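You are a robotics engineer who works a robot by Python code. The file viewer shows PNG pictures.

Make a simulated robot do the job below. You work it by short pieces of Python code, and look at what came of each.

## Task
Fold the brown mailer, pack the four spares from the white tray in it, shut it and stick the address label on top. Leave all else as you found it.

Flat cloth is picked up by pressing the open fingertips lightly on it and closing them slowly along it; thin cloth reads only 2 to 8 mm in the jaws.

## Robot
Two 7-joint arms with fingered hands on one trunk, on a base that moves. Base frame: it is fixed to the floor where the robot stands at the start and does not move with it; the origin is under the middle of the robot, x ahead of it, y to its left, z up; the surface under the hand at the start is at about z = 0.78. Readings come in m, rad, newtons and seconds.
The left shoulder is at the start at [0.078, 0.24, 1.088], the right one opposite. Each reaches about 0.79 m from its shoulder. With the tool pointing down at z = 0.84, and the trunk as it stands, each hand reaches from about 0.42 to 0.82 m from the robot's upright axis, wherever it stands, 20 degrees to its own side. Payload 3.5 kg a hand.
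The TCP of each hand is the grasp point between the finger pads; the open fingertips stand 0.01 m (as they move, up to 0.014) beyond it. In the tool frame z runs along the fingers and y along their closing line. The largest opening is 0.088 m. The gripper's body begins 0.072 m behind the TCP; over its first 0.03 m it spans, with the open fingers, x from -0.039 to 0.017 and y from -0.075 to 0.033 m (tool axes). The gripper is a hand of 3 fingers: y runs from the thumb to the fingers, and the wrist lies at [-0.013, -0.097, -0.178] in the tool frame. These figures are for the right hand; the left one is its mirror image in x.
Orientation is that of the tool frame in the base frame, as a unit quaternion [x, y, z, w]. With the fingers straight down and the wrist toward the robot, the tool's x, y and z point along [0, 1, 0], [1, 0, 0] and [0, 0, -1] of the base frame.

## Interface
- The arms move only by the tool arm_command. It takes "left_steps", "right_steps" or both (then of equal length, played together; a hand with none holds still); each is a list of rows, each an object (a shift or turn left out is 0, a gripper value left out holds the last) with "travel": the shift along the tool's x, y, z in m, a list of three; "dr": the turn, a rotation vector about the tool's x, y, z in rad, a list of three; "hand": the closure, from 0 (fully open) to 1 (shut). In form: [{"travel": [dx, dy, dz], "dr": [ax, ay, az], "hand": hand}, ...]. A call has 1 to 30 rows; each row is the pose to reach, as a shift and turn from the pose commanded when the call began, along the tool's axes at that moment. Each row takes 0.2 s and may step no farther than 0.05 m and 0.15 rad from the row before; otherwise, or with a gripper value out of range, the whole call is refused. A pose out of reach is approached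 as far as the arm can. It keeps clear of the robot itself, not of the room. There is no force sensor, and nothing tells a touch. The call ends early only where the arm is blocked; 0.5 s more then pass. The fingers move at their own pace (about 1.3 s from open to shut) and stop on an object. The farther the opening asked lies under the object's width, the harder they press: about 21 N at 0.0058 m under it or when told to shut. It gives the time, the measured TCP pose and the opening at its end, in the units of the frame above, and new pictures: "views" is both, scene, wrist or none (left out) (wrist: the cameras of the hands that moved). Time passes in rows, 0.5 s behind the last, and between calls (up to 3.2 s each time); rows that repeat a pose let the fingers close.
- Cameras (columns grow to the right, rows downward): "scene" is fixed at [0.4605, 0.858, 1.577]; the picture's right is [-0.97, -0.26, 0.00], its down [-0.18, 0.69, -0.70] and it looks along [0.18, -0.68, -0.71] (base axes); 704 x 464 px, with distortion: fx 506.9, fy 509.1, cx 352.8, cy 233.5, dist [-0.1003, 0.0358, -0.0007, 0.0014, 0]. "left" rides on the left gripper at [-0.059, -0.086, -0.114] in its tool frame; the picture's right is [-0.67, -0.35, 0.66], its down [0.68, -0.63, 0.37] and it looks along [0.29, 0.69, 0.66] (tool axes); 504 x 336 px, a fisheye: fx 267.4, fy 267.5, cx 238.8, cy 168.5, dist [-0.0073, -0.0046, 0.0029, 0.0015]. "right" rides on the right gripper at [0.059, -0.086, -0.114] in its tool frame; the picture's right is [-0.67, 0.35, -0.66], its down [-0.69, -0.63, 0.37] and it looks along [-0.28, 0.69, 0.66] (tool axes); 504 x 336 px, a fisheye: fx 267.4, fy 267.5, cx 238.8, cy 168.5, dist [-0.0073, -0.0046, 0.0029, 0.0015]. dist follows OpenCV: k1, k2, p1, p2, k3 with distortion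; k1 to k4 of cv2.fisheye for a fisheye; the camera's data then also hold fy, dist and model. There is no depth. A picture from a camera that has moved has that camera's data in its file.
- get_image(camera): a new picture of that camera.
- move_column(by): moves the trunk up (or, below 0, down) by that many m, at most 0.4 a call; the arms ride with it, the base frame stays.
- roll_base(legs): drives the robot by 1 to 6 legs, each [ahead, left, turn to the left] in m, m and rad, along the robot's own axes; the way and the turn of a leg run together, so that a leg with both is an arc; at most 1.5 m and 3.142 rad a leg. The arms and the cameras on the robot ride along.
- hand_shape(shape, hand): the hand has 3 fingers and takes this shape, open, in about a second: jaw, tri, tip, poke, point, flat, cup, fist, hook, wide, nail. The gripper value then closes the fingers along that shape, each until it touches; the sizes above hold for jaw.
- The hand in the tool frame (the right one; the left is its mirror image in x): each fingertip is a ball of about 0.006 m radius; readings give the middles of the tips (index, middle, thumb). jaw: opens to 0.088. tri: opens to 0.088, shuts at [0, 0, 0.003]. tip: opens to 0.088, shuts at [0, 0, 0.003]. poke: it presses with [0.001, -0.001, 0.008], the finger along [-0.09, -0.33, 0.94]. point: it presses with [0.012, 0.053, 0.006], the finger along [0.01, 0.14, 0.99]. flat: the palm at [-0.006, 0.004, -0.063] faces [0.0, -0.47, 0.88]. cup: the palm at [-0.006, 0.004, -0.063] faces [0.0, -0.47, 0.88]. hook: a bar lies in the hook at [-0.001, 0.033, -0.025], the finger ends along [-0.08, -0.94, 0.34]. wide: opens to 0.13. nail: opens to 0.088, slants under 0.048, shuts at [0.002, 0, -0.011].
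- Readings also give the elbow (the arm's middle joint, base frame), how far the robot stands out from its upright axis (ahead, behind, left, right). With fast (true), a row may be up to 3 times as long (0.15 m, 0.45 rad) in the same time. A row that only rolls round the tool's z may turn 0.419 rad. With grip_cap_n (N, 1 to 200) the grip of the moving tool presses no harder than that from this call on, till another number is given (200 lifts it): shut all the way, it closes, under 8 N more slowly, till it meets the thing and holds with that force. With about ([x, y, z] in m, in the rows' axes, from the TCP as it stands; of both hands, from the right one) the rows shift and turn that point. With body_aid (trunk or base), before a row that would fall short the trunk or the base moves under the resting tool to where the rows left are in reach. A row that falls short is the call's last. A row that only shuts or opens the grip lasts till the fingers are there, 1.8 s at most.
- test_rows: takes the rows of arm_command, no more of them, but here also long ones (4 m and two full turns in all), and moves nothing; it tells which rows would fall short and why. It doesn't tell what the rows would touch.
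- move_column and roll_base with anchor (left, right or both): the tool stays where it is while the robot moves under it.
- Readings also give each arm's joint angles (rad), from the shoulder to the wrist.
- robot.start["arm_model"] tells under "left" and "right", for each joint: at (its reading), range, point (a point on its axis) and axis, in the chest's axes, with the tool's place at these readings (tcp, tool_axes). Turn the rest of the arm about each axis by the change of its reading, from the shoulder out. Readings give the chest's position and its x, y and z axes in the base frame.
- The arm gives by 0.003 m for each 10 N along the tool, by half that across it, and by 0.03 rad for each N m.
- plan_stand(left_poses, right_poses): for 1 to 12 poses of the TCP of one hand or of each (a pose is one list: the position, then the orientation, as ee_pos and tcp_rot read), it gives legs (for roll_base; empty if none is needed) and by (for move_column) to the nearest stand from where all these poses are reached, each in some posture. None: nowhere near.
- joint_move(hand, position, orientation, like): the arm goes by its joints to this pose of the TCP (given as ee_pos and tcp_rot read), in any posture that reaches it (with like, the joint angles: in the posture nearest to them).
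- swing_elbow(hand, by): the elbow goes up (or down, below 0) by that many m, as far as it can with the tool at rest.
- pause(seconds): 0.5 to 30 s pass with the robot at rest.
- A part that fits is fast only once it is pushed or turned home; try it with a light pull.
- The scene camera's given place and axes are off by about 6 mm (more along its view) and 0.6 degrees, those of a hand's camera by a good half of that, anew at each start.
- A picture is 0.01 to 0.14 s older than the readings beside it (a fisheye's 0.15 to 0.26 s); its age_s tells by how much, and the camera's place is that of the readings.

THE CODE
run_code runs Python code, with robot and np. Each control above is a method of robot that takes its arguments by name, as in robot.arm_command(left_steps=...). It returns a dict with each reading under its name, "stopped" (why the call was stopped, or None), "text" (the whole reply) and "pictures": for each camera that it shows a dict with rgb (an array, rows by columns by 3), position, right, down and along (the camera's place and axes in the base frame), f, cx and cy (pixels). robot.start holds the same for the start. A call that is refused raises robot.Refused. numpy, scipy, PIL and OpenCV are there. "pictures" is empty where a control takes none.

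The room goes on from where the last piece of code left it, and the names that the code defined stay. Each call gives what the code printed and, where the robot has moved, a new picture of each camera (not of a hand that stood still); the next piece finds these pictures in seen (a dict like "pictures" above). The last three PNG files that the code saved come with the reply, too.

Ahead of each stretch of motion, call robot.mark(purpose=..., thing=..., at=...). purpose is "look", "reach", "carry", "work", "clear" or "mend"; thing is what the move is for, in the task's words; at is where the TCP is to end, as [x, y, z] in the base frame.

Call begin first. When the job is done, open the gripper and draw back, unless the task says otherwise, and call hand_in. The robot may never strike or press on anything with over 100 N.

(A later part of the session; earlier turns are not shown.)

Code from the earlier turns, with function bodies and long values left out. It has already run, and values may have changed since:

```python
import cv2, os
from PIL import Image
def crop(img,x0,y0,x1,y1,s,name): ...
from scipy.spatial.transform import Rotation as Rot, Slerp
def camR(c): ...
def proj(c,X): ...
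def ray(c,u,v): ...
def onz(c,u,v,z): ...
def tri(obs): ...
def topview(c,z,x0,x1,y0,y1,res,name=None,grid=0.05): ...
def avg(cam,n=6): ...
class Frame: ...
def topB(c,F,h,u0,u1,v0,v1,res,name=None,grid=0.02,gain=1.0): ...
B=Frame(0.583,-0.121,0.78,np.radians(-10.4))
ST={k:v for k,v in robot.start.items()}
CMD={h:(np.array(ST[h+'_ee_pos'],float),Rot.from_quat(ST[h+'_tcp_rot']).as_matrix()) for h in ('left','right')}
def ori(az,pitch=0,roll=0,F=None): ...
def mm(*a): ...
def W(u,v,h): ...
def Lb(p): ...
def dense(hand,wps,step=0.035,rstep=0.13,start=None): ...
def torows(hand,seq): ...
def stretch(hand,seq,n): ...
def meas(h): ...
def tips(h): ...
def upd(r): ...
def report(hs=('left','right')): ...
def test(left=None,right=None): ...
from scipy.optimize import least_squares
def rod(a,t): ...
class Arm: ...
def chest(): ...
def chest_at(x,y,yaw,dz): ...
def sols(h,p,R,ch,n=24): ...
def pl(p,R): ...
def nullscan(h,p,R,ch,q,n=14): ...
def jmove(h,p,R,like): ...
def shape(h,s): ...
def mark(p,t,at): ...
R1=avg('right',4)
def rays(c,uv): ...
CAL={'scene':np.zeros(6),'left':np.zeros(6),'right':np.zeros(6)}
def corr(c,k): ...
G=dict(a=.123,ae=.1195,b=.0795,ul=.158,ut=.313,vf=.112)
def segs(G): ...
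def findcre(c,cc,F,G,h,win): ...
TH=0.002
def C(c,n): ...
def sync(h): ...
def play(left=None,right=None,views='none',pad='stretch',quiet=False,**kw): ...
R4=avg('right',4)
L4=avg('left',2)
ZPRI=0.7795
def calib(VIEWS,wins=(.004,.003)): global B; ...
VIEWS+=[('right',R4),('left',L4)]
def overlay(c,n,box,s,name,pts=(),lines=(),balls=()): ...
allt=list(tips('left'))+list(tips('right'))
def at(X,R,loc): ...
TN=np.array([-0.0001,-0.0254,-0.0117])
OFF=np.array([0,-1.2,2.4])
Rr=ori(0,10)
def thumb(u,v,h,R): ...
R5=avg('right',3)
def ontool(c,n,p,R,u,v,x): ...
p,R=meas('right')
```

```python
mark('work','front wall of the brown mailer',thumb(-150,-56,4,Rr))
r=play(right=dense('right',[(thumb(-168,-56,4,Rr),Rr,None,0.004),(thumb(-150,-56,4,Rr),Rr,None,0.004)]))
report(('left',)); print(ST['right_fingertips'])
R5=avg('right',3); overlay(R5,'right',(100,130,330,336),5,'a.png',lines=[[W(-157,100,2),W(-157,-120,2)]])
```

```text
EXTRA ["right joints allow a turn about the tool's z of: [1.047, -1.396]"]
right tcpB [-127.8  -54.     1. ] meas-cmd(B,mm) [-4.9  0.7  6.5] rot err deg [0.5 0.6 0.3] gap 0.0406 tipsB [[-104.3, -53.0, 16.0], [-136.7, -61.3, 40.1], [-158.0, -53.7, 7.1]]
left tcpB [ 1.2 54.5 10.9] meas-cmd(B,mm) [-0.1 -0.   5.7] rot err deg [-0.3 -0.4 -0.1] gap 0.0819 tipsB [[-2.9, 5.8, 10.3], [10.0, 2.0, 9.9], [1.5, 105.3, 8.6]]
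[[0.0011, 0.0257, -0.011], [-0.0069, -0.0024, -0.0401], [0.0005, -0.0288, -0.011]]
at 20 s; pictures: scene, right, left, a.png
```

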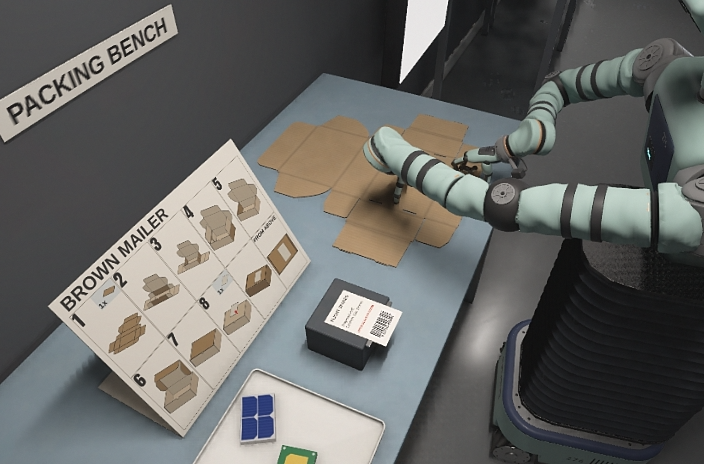

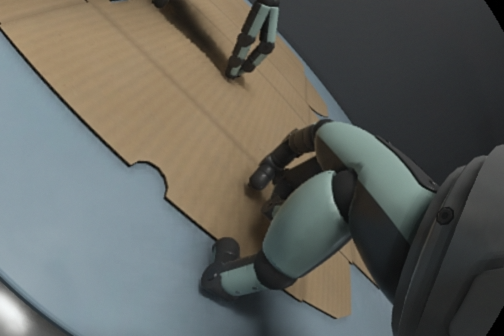

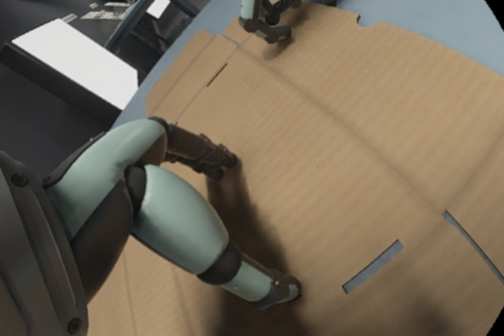

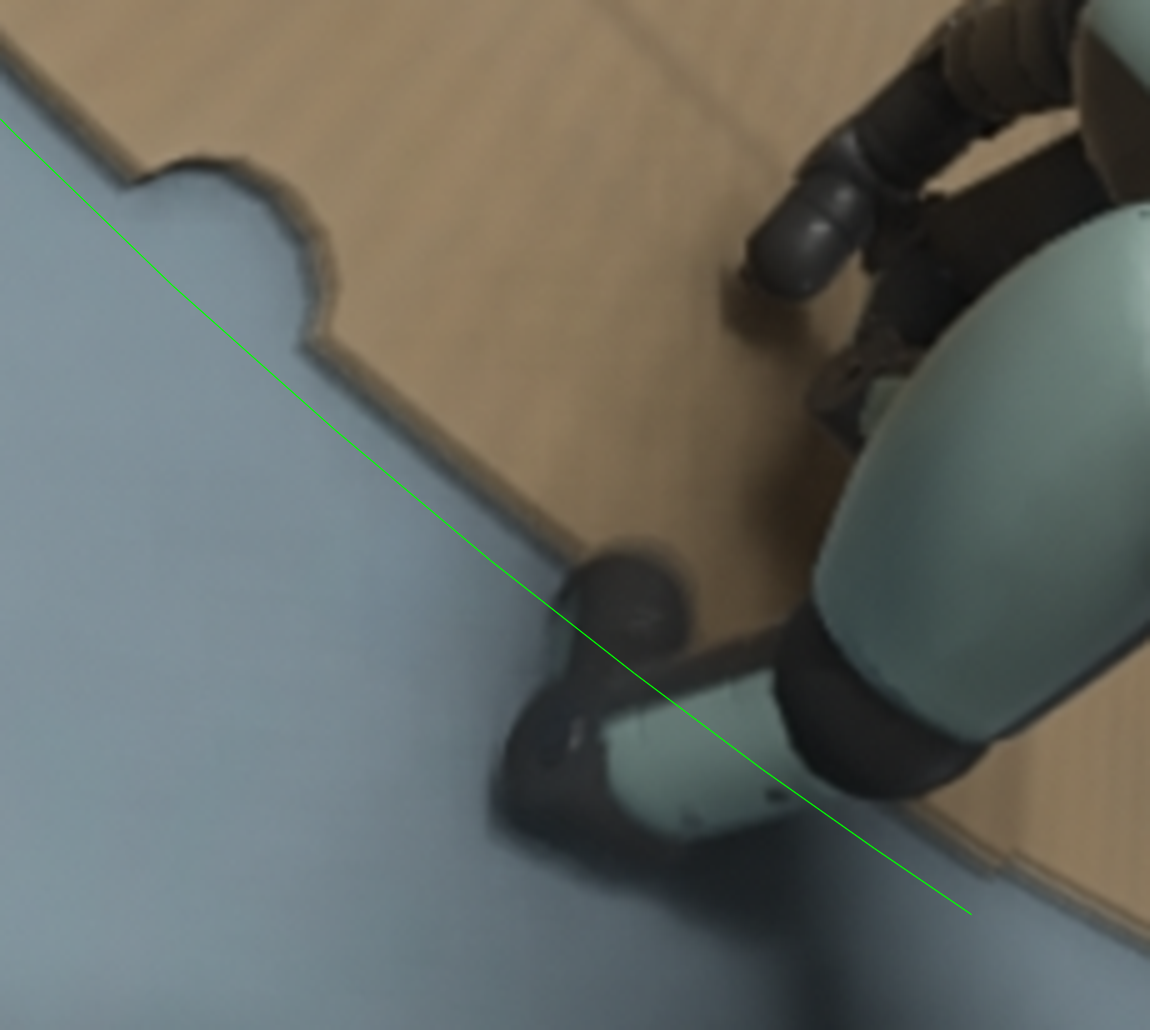

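```python
R5=avg('right',3); overlay(R5,'right',(140,190,300,320),8,'a.png',balls=[tips('right')[2]])
L5=avg('left',3); overlay(L5,'left',(200,0,420,100),6,'b.png')
def fitB(views,F0,wins=(.012,.005,.003)):
    F=F0
    for win in wins:
        data=[]
        for n,c in views:
            cc=C(c,n); ob=findcre(c,cc,F,G,TH,win)
            data+=[(q,onz(cc,*q[3],F.o[2]+TH)) for q in ob]
        def res(x):
            f=Frame(x[0],x[1],F0.o[2],x[2]); return np.array([f.l(P)[0 if q[0]=='u' else 1]-q[2]*G[q[1]] for q,P in data])*1000
        s=least_squares(res,[F.o[0],F.o[1],F.yaw],loss='cauchy',f_scale=0.7,x_scale=0.001); F=Frame(s.x[0],s.x[1],F0.o[2],s.x[2])
    print('fit',len(data),F.o,np.degrees(F.yaw).round(2),'med',np.median(np.abs(s.fun)).round(2),'shift in old',F0.l(F.o)*1000); return F
S5=avg('scene',3)
fitB([('scene',S5)],B);fitB([('left',L5)],B);Bn=fitB([('right',R5)],B)
```

```text
fit 74 [ 0.5856 -0.1195  0.7792] -9.26 med 0.25 shift in old [6.1372 0.7743 0.    ]
fit 34 [ 0.5853 -0.12    0.7792] -9.27 med 0.26 shift in old [5.9572 0.2489 0.    ]
fit 28 [ 0.5888 -0.1223  0.7792] -9.17 med 0.24 shift in old [ 9.7485 -1.3123  0.    ]
at 26 s; pictures: a.png, b.png
```

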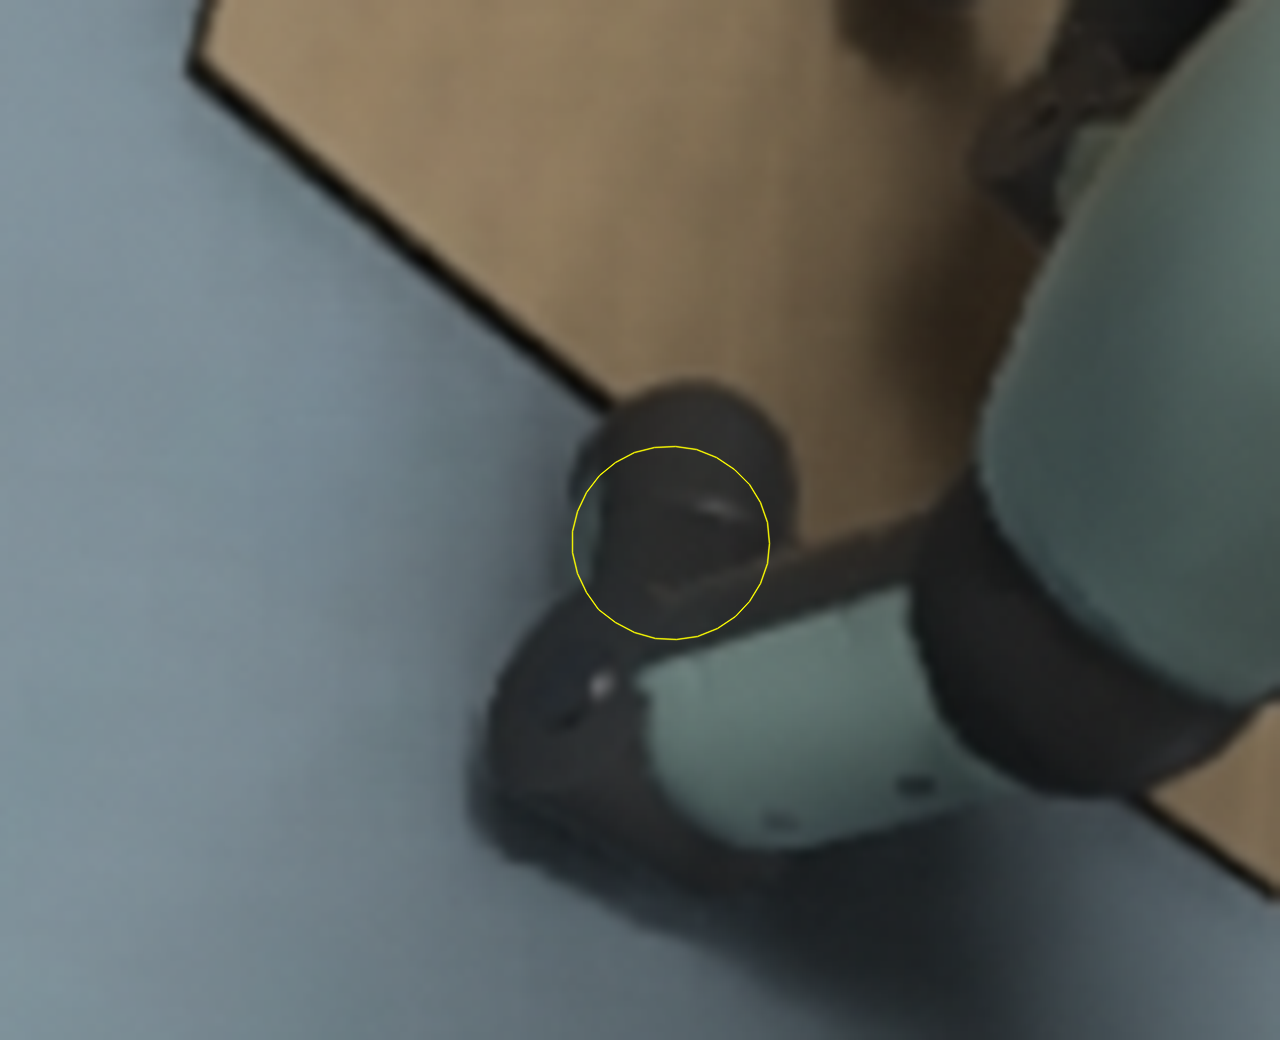

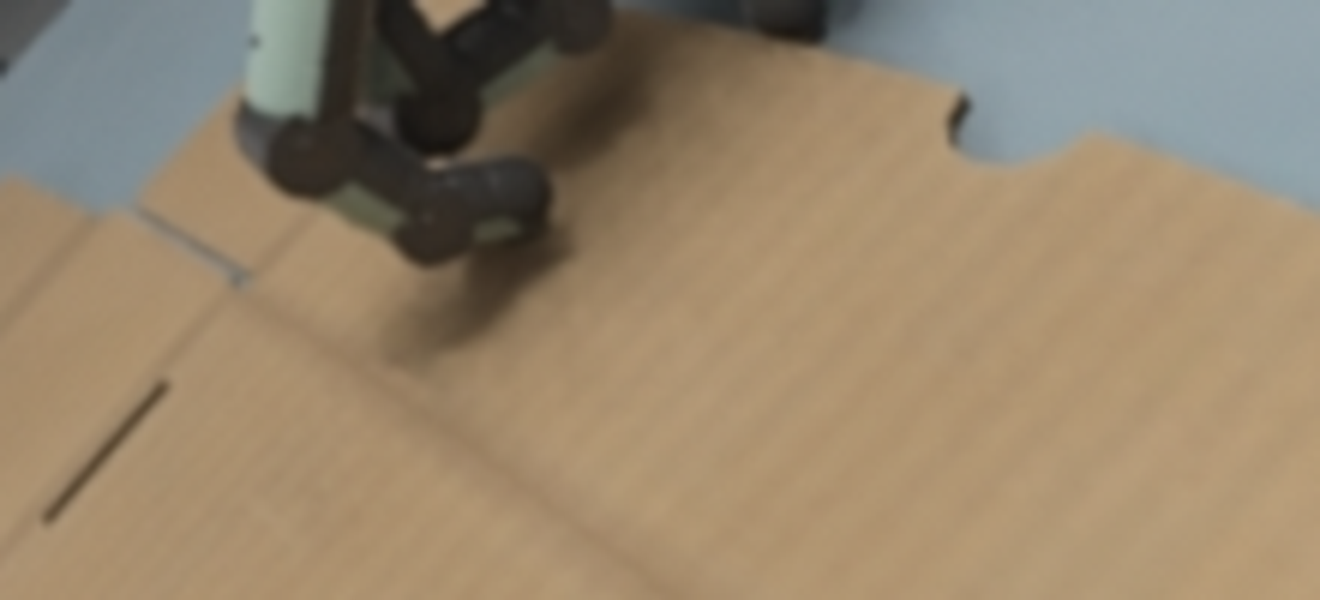

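```python
B=fitB([('scene',S5),('left',L5)],B)
p,R=meas('right'); print('cam now',Lb(R5['position']),'from reading',Lb(p+R@np.array([0.059,-0.086,-0.114])))
print('cmd thumb',Lb(CMD['right'][0]+CMD['right'][1]@TN))
c0=Lb(CMD['right'][0]+CMD['right'][1]@TN)+OFF
wp=[]
for dh,du,pt in[(3,0.5,12),(6,1,14),(9,1.5,16),(13,2.5,18),(17,4,20),(21,5.5,20)]:
    R=ori(-1.4,pt); wp.append((thumb(c0[0]+du,c0[1],c0[2]+dh,R),R,None))
s=dense('right',wp); test(right=s)
mark('work','front wall of the brown mailer',s[-1][0])
r=play(right=s); report(('left',)); print(ST['right_fingertips'])
R6=avg('right',1); overlay(R6,'right',(100,130,330,336),5,'a.png',lines=[[W(-157,100,2),W(-157,-120,2)]])
```

```text
fit 108 [ 0.5855 -0.1196  0.7792] -9.24 med 0.25 shift in old [6.0911 0.6772 0.    ]
cam now [-235.5    8.5   99.3] from reading [-237.5    8.8   99.9]
cmd thumb [-157.4  -51.6    1.6]
right_steps every row is in reach
right fingertips at the last pose, as now bent (base frame): [[0.474, -0.154, 0.819], [0.436, -0.155, 0.837], [0.425, -0.145, 0.801]]
EXTRA ["right joints allow a turn about the tool's z of: [1.222, -1.92]"]
right tcpB [-125.8  -52.    19.8] meas-cmd(B,mm) [-1.8  0.2 -0.5] rot err deg [0.1 0.1 0. ] gap 0.0393 tipsB [[-105.4, -51.4, 38.8], [-141.9, -58.6, 56.7], [-153.9, -50.4, 21.1]]
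left tcpB [-2.  53.5 12.5] meas-cmd(B,mm) [ 1.4 -0.5  7.3] rot err deg [-0.7 -0.3  0.1] gap 0.078 tipsB [[-7.3, 4.9, 12.2], [5.3, 4.0, 10.4], [-2.2, 100.3, 10.1]]
[[0.0011, 0.0257, -0.011], [-0.0069, -0.0024, -0.0401], [0.0009, -0.026, -0.0108]]
at 31 s; pictures: scene, right, a.png
```

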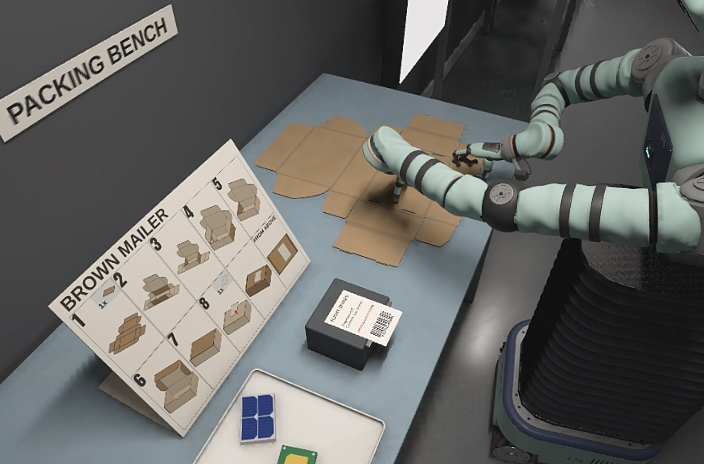

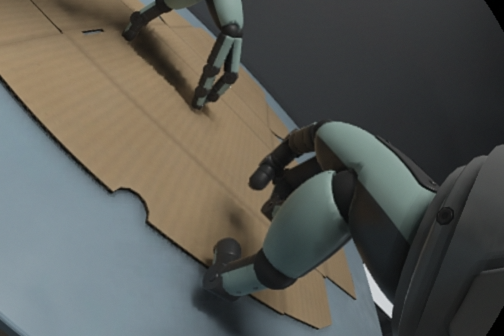

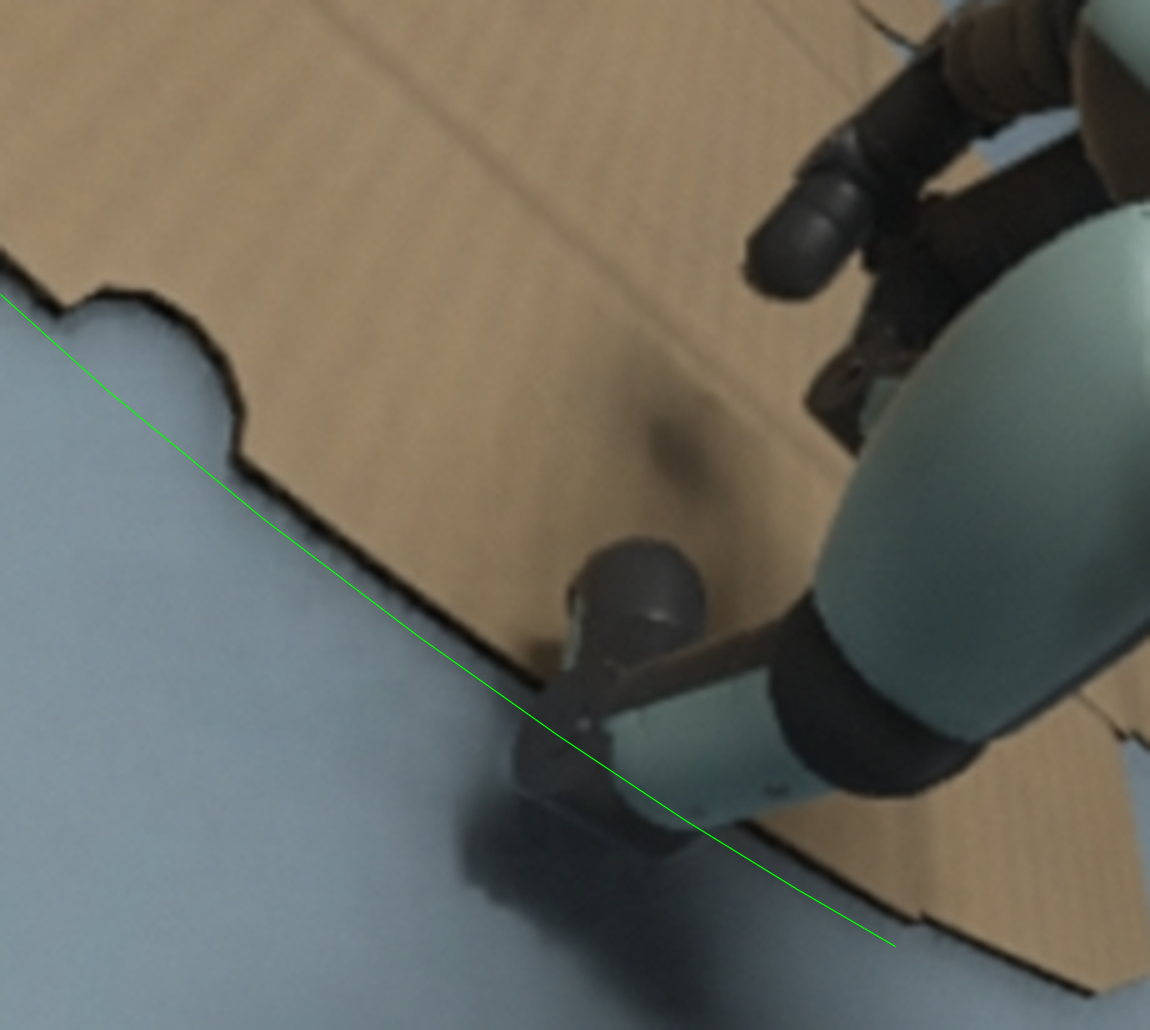

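```python
R6=avg('right',4);L6=avg('left',4);S6=avg('scene',3)
fitB([('scene',S6)],B);fitB([('left',L6)],B);fitB([('right',R6)],B)
B=fitB([('scene',S6),('left',L6)],B)
topB(C(R6,'right'),B,TH,-0.2,0.1,-0.2,0.2,0.0004,'a.png',gain=1.3);topB(C(L6,'left'),B,TH,-0.2,0.1,-0.2,0.2,0.0004,'b.png',gain=1.3);topB(C(S6,'scene'),B,TH,-0.23,0.4,-0.31,0.31,0.0006,'c.png',gain=1.6);
print(r['text'])
```

```text
fit 73 [ 0.589  -0.1202  0.7792] -8.23 med 0.24 shift in old [ 3.5079 -0.0493  0.    ]
fit 35 [ 0.5893 -0.1177  0.7792] -8.17 med 0.34 shift in old [3.3739 2.4505 0.    ]
fit 50 [ 0.5894 -0.1196  0.7792] -8.48 med 0.24 shift in old [3.8042 0.596  0.    ]
fit 107 [ 0.589  -0.1201  0.7792] -8.25 med 0.24 shift in old [3.4634 0.0474 0.    ]
clock: 29.9
left_ee_pos: [0.5921, -0.0665, 0.7917]
left_tcp_rot: [0.996, -0.092, 0.001, 0.015]
left_finger_gap: 0.078
left_shape: jaw
left_fingertips: [[-0.0041, 0.0487, 0.0017], [0.0085, 0.0492, 0.0036], [-0.0012, -0.0469, 0.001]]
left_joint angles: [1.445, 0.155, -0.845, 0.586, 2.049, -1.473, -0.836]
left_elbow: [0.374, 0.1784, 1.0036]
right_ee_pos: [0.453, -0.1507, 0.799]
right_tcp_rot: [0.758, 0.629, 0.111, 0.132]
right_finger_gap: 0.0393
right_shape: nail
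right_fingertips: [[0.0011, 0.0257, -0.011], [-0.0069, -0.0024, -0.0401], [0.0009, -0.026, -0.0108]]
right_joint angles: [0.77, 0.829, -1.066, 2.337, 0.613, -2.147, 2.248]
right_elbow: [0.2528, -0.4179, 0.917]
right joints allow a turn about the tool's z of: [1.222, -1.92]
trunk travel left (down, up): [-0.175, 0.28]
robot x, y, heading: [-0.0006, -0.0009, -0.005]
stands out: [0.682, 0.23, 0.306, 0.485]
chest position: [0.0342, -0.0004, 1.0939]
chest axes: [[0.9784, 0.0001, -0.2069], [0.0, 1.0, 0.0004], [0.2069, -0.0004, 0.9784]]
at 37 s; pictures: a.png, b.png, c.png
```

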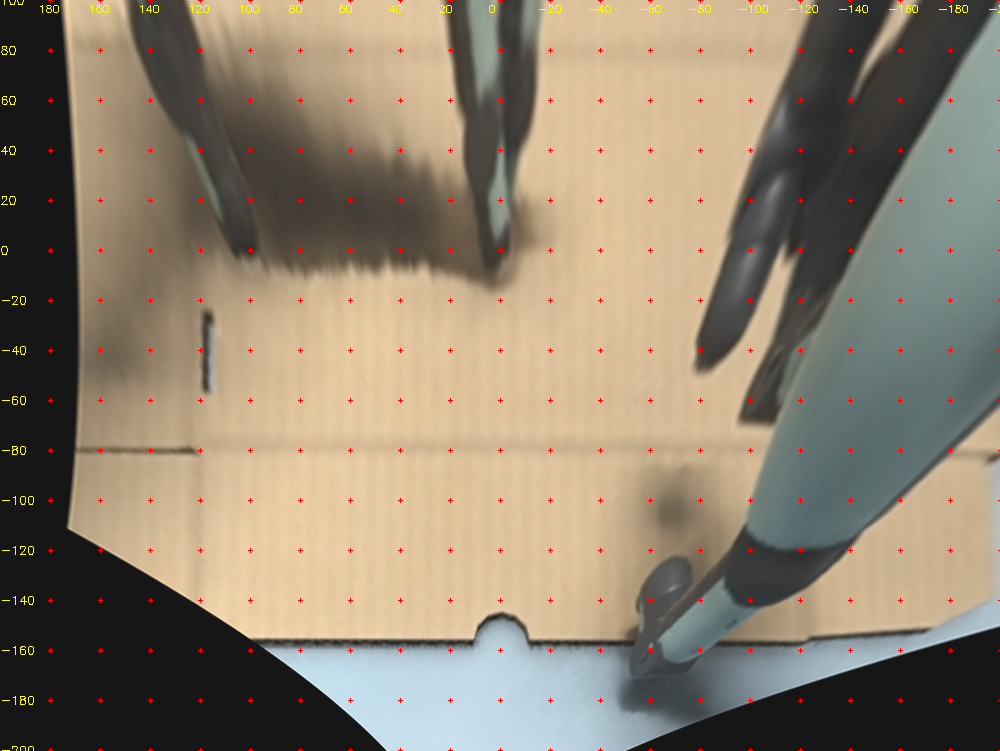

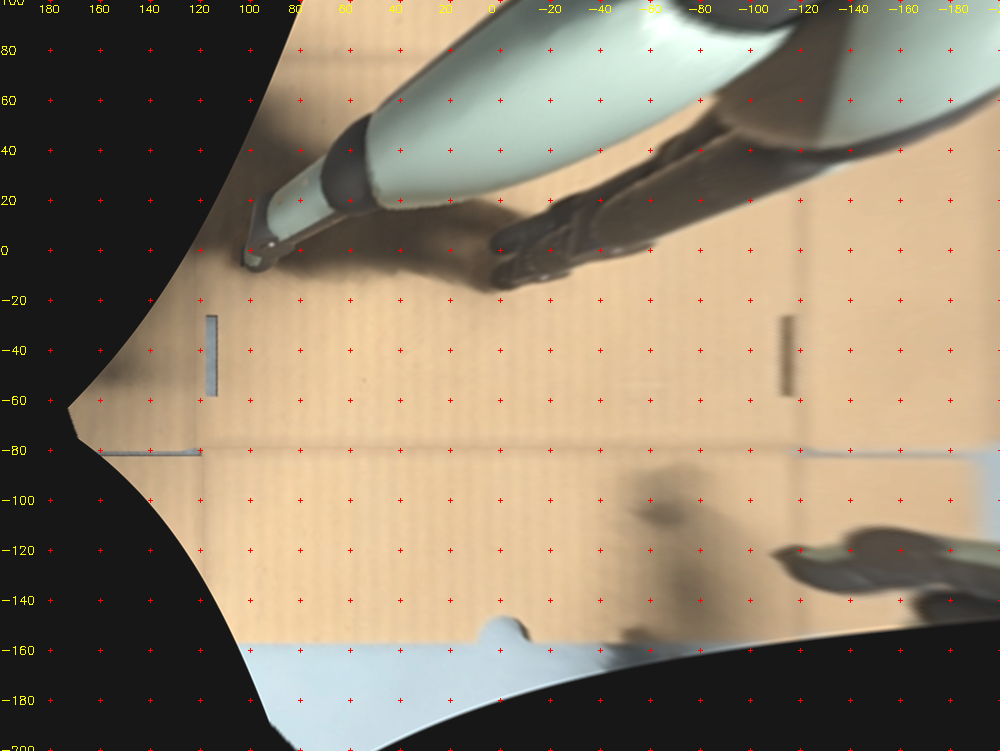

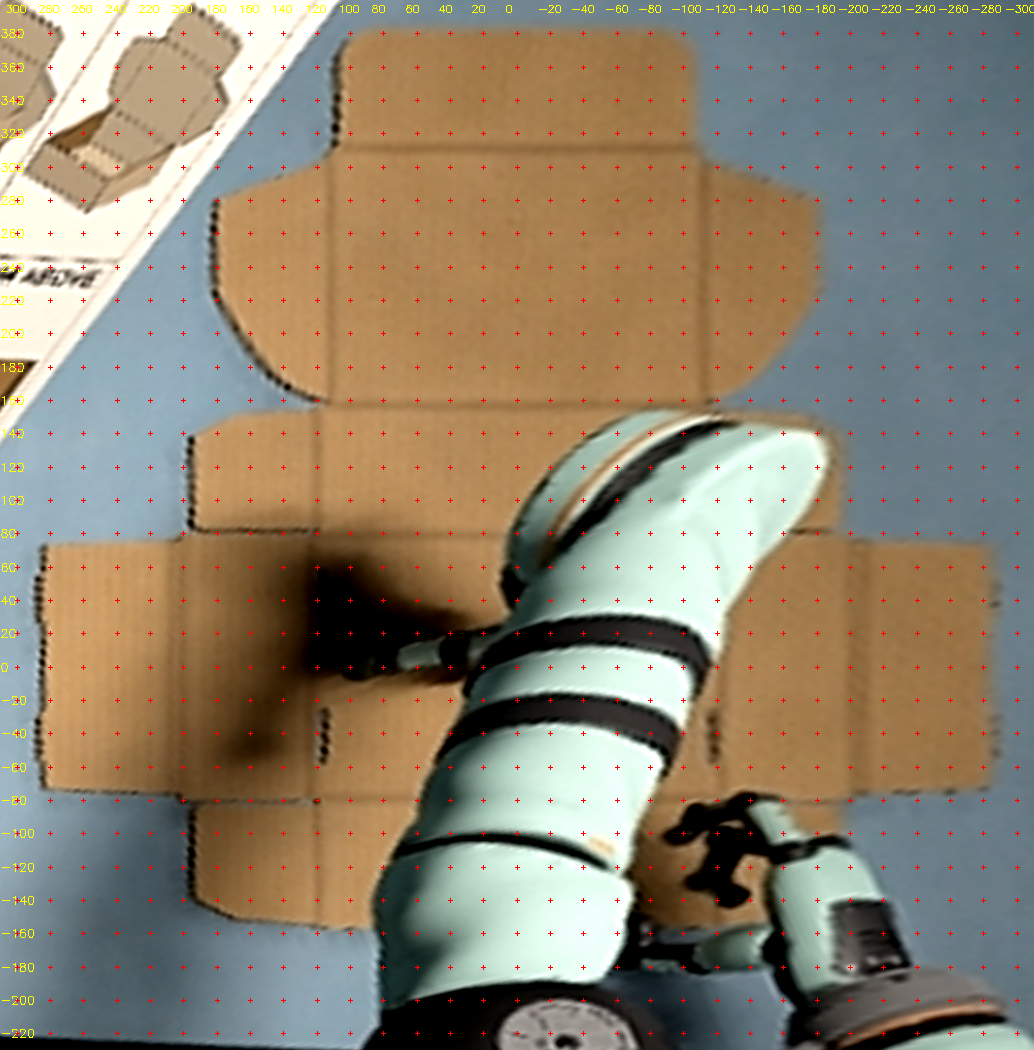

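```python
def sideview(c,n,x,y0,y1,z0,z1,name,hand,tipsl=(),res=0.00005,gam=0.6):
    # tool-plane view from the hand's own camera (mount only)
    sg=1 if hand=='right' else -1
    pr=np.array([0.059*sg,-0.086,-0.114]); 
    rr=np.array([[-0.67,0.35*sg,-0.66*sg],[-0.69*sg,-0.63,0.37],[-0.285*sg,0.69,0.66]])
    return None
# tool pose of a view = camera pose * inverse nominal mount
MNT={}
for h,c in(('right',robot.start['pictures']['right']),('left',robot.start['pictures']['left'])):
    p=np.array(robot.start[h+'_ee_pos']);R=Rot.from_quat(robot.start[h+'_tcp_rot']).as_matrix()
    MNT[h]=(R.T@(c['position']-p),R.T@camR(c).T); print(h,MNT[h][0])
def toolpose(c,h):
    R=camR(c).T@MNT[h][1].T; return c['position']-R@MNT[h][0],R
def sideview(c,h,x,y0,y1,z0,z1,res=0.0001,gam=0.55,tp=None,n=None):
    p,R=tp or toolpose(c,h); ys=np.arange(y0,y1,res); zs=np.arange(z0,z1,res); Z,Y=np.meshgrid(zs,ys,indexing='ij')
    uv=proj(C(c,n or h),p+np.stack([0*Y+x,Y,Z],-1)@R.T).astype(np.float32)
    im=cv2.remap(np.ascontiguousarray(c['rgb']),uv[...,0],uv[...,1],cv2.INTER_CUBIC); im=(255*(im/255.)**gam).astype(np.uint8)
    for z in np.arange(np.ceil(z0*200)/200,z1,0.005):
        for y in np.arange(np.ceil(y0*200)/200,y1,0.005): cv2.drawMarker(im,(int((y-y0)/res),int((z-z0)/res)),(255,0,0),cv2.MARKER_CROSS,5,1)
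        cv2.putText(im,'%d'%round(z*1000),(0,int((z-z0)/res)),0,0.4,(255,255,0),1)
    for y in np.arange(np.ceil(y0*200)/200,y1,0.005): cv2.putText(im,'%d'%round(y*1000),(int((y-y0)/res)-10,10),0,0.35,(255,255,0),1)
    return im
a=[sideview(R1,'right',0.003,-.07,-.01,-.035,.02),sideview(R4,'right',0.003,-.07,-.01,-.035,.02)]
b=[sideview(R1,'right',0.003,.005,.065,-.035,.02),sideview(R4,'right',0.003,.005,.065,-.035,.02)]
Image.fromarray(np.vstack([np.hstack([k[:550,:600] for k in a]),np.hstack([k[:550,:600] for k in b])])).save('a.png')
def gcrop(c,box,s,name,gam=0.55):
    crop((255*(c['rgb']/255.)**gam),*box,s,name)
gcrop(L5,(230,0,350,60),10,'b.png'); gcrop(R6,(105,0,255,120),8,'c.png')
```

```text
right [ 0.0589 -0.085  -0.1121]
left [-0.0588 -0.0858 -0.1124]
at 37 s; pictures: a.png, b.png, c.png
```

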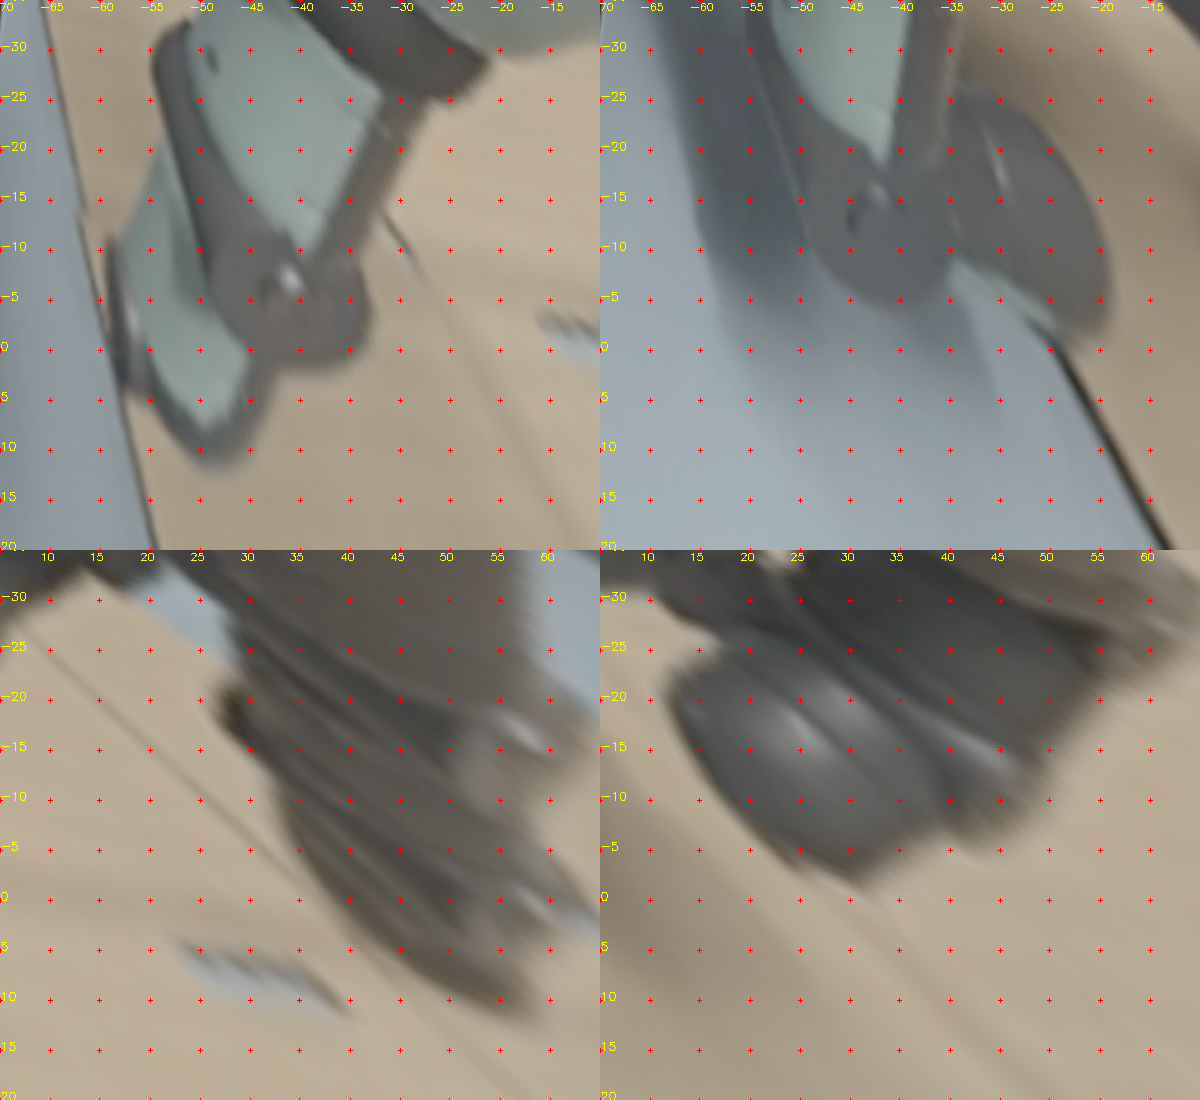

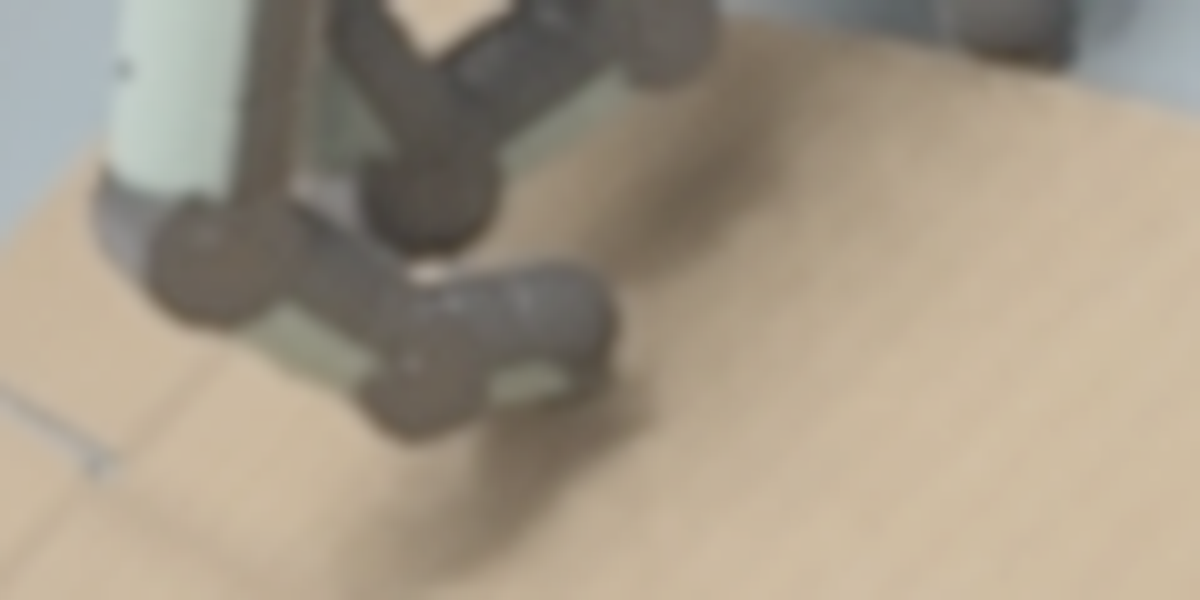

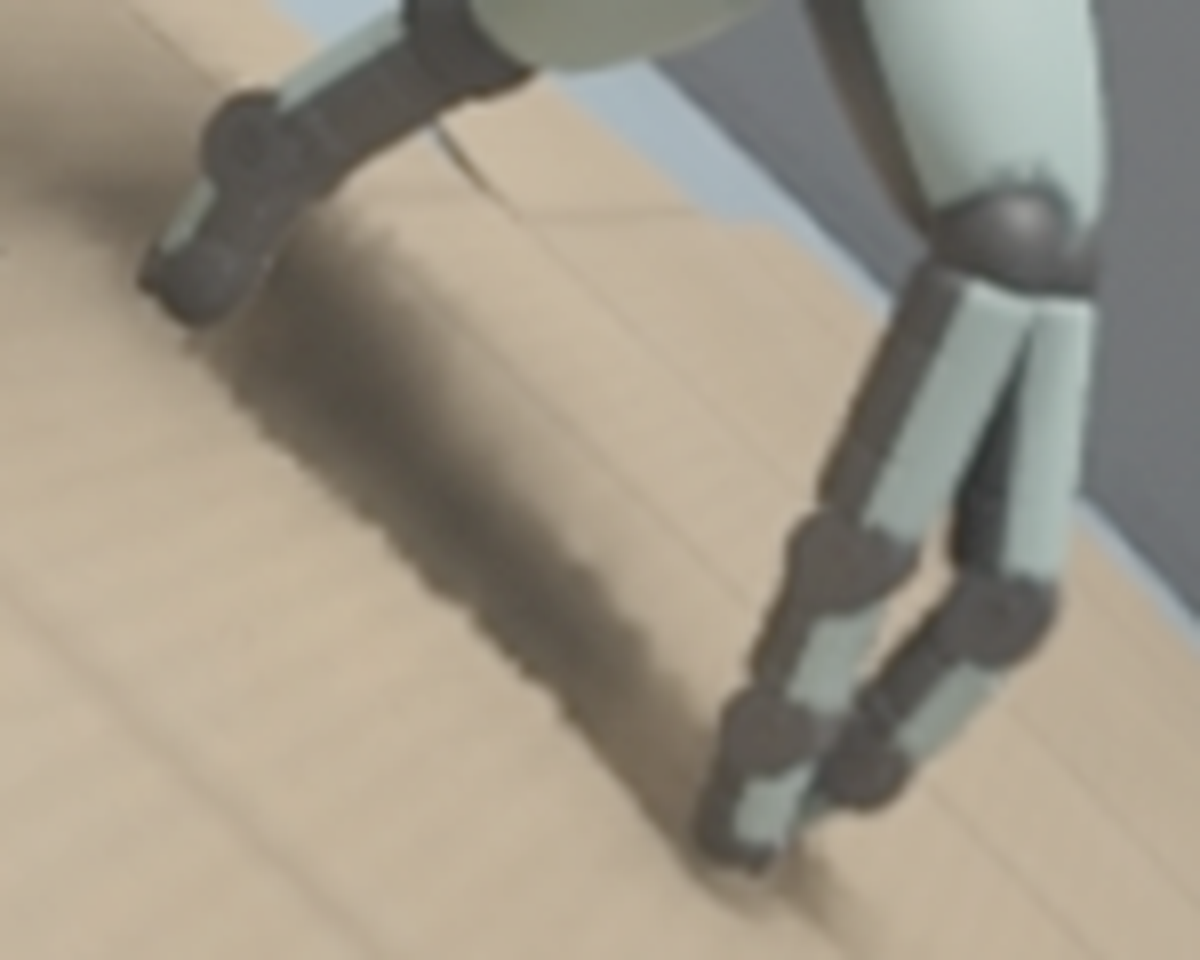

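```python
ims=[]
for i in range(6):
    c=robot.get_image(camera='left')['pictures']['left']; ims.append((255*(c['rgb'][120:320,180:330]/255.)**0.6).astype(np.uint8)); print(c['position'],c['age_s'])
Image.fromarray(np.hstack(ims)).resize((1350,300)).save('a.png')
print([float(np.abs(a.astype(float)-ims[0]).mean().round(2)) for a in ims])
```

```text
[0.5498 0.0311 0.9022] 0.189
[0.5498 0.0311 0.9022] 0.176
[0.55   0.0312 0.9021] 0.196
[0.5492 0.0296 0.9016] 0.207
[0.5492 0.0299 0.9016] 0.193
[0.5493 0.0299 0.9016] 0.204
[0.0, 4.14, 2.87, 4.6, 5.7, 8.26]
at 41 s; pictures: a.png
```

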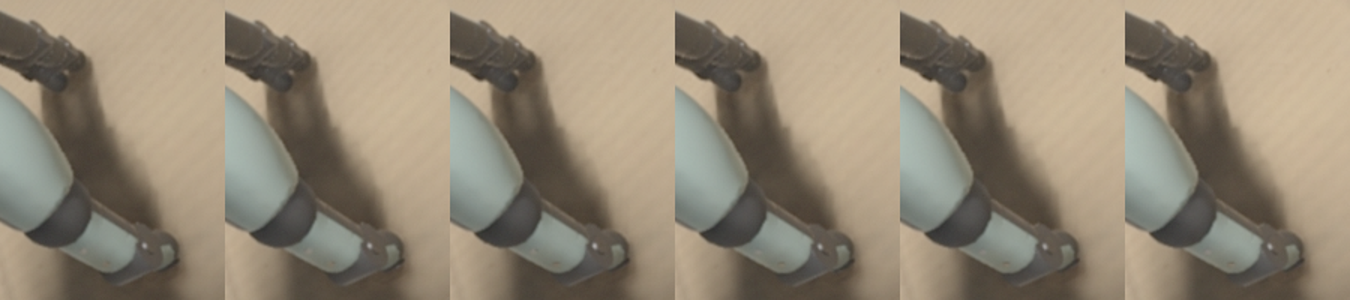

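```python
OFF=np.array([-1,0,0.5]); TO=np.array([0.0001,-0.0498,0.0002])
def thumbO(u,v,h,R): return at(W(u-OFF[0],v-OFF[1],h-OFF[2]),R,TO)
mark('mend','hold on the base panel; thumb back to the front wall edge',W(-10,28,8))
Rl=ori(-90,0)
sl=dense('left',[(W(-5,50,22),Rl,0.0),(W(-10,28,22),Rl,1.0,0.005)]); sl+= [sl[-1]]*3
sr=dense('right',[(thumbO(-174,-45,22,ori(0,8)),ori(0,8),0.0,0.006)])
r=play(left=sl,right=sr)
S7=avg('scene',2); B=fitB([('scene',S7),('right',avg('right',2))],B)
sl=dense('left',[(W(-10,28,8),Rl,1.0,0.004)])
sr=dense('right',[(thumbO(-169,-45,5,ori(0,8)),ori(0,8),0.0,0.005)])
r=play(left=sl,right=sr); print(ST['left_fingertips'],ST['right_fingertips'])
```

```text
EXTRA ["left joints allow a turn about the tool's z of: [0.0, -2.618]", "right joints allow a turn about the tool's z of: [0.349, -5.76]"]
left tcpB [-10.9  28.   23.8] meas-cmd(B,mm) [-0.9 -0.   1.8] rot err deg [ 0.1  0.1 -0.1] gap 0.0 tipsB [[-15.8, 29.8, 21.7], [-1.3, 24.7, 21.2], [-8.9, 26.9, 22.2]]
right tcpB [-124.8  -44.9   29.4] meas-cmd(B,mm) [-1.1  0.2  0.7] rot err deg [ 0.2 -0.   0. ] gap 0.0836 tipsB [[-74.5, -44.5, 34.5], [-132.8, -52.0, 68.7], [-174.3, -44.8, 21.2]]
fit 138 [ 0.5888 -0.1204  0.7792] -8.19 med 0.26 shift in old [-0.1575 -0.3128  0.    ]
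EXTRA ["left joints allow a turn about the tool's z of: [0.0, -2.443]", "right joints allow a turn about the tool's z of: [0.524, -5.585]"]
left tcpB [-11.   26.9  12.7] meas-cmd(B,mm) [-1.  -1.1  4.7] rot err deg [ 0.  -0.1 -0.1] gap 0.0 tipsB [[-15.4, 30.1, 11.0], [-1.0, 25.1, 10.4], [-8.8, 25.2, 12.4]]
right tcpB [-120.6  -43.7   13.7] meas-cmd(B,mm) [-1.9  1.4  2. ] rot err deg [0.2 0.1 0.1] gap 0.0879 tipsB [[-70.3, -43.2, 18.6], [-128.4, -50.7, 53.0], [-171.1, -44.2, 5.6]]
[[-0.0044, -0.0032, 0.0017], [0.01, 0.0018, 0.0023], [0.0022, 0.0017, 0.0003]] [[0.0004, 0.0505, 0.002], [-0.0069, -0.0024, -0.0401], [-0.0005, -0.0512, 0.0011]]
at 45 s; pictures: scene, right, left
```

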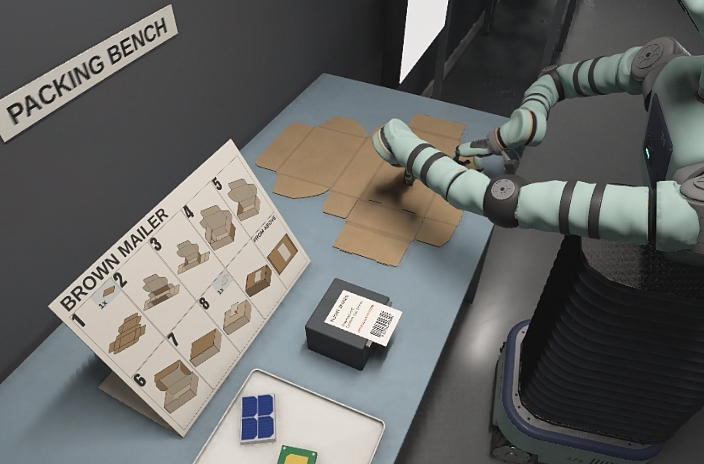

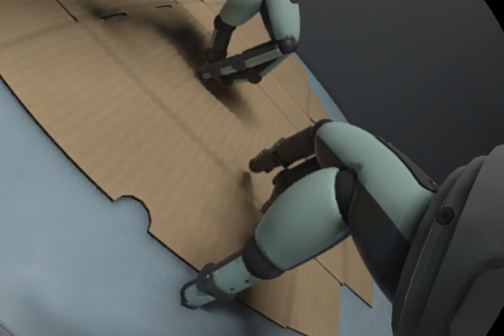

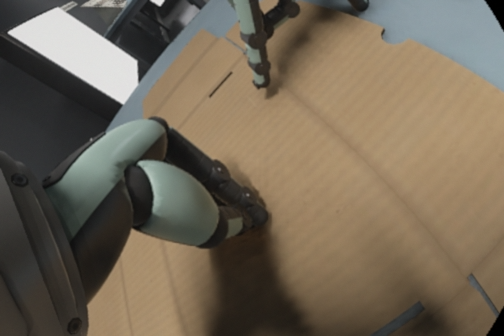

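```python
OFF=np.array([-1.5,0,0.7])
wp=[]
for u,h,pt in[(-165,5.3,8),(-161,5.5,9),(-159.5,5.8,14),(-159,6.5,19)]:
    R=ori(0,pt); wp.append((thumbO(u,-45,h,R),R,None))
for ang,rad,pt in[(7,79.5,23),(11,79,26),(16,78.5,28),(22,78,30),(28,77.5,30),(34,77,30)]:
    R=ori(0,pt); a=np.radians(ang); wp.append((thumbO(-79.1-rad*np.cos(a),-45,1+rad*np.sin(a),R),R,None))
s=dense('right',wp); test(right=s)
mark('work','front wall of the brown mailer',s[-1][0])
r=play(right=s); report(('left',)); print(ST['right_fingertips'])
```

```text
right_steps every row is in reach
right fingertips at the last pose, as now bent (base frame): [[0.527, -0.157, 0.872], [0.46, -0.155, 0.881], [0.44, -0.145, 0.822]]
EXTRA ["right joints allow a turn about the tool's z of: [1.396, -1.92]"]
right tcpB [-97.9 -46.   68.2] meas-cmd(B,mm) [ 0.5 -0.9 -0.3] rot err deg [ 0.2 -0.2 -0.2] gap 0.0878 tipsB [[-53.2, -45.8, 91.8], [-120.1, -52.9, 101.6], [-140.5, -45.8, 41.8]]
left tcpB [-11.1  26.8  12.6] meas-cmd(B,mm) [-1.1 -1.2  4.6] rot err deg [ 0.  -0.1 -0.1] gap 0.0 tipsB [[-15.5, 30.0, 10.9], [-1.1, 25.0, 10.3], [-8.9, 25.1, 12.3]]
[[0.0004, 0.0505, 0.002], [-0.0069, -0.0024, -0.0401], [0.0, -0.0501, 0.0014]]
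at 48 s; pictures: scene, right
```

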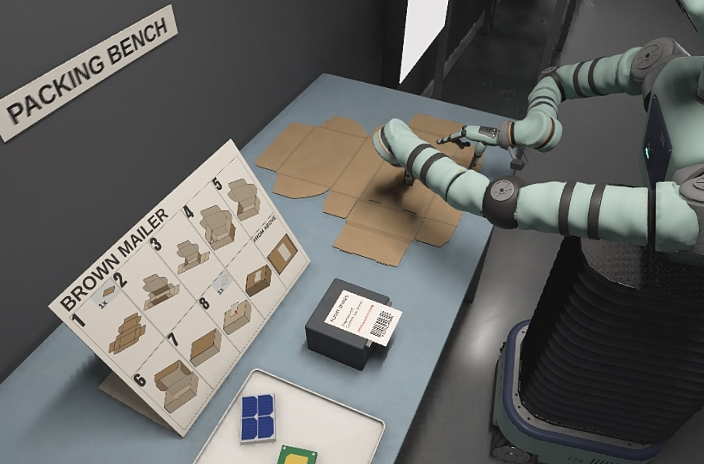

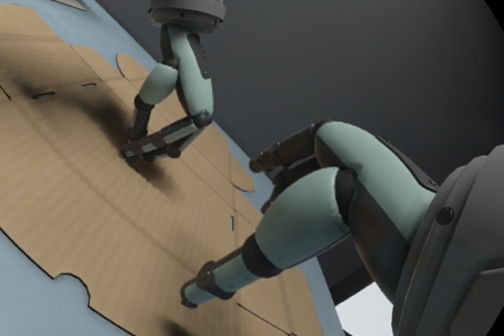

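```python
R8=avg('right',4);L8=avg('left',4);S8=avg('scene',3)
fitB([('scene',S8)],B);fitB([('left',L8)],B);fitB([('right',R8)],B)
B=fitB([('scene',S8),('left',L8),('right',R8)],B)
topB(C(R8,'right'),B,TH,-0.2,0.1,-0.2,0.2,0.0004,'a.png',gain=1.3);topB(C(L8,'left'),B,TH,-0.2,0.1,-0.2,0.2,0.0004,'b.png',gain=1.3)
gcrop(R8,(0,200,200,336),6,'c.png',0.8)
```

```text
fit 87 [ 0.589  -0.1201  0.7792] -8.27 med 0.24 shift in old [0.1631 0.3927 0.    ]
fit 38 [ 0.5884 -0.121   0.7792] -8.25 med 0.23 shift in old [-0.3138 -0.6838  0.    ]
fit 50 [ 0.5909 -0.1198  0.7792] -8.31 med 0.26 shift in old [1.9974 0.8931 0.    ]
fit 176 [ 0.5889 -0.1201  0.7792] -8.24 med 0.49 shift in old [0.1001 0.3176 0.    ]
at 48 s; pictures: a.png, b.png, c.png
```

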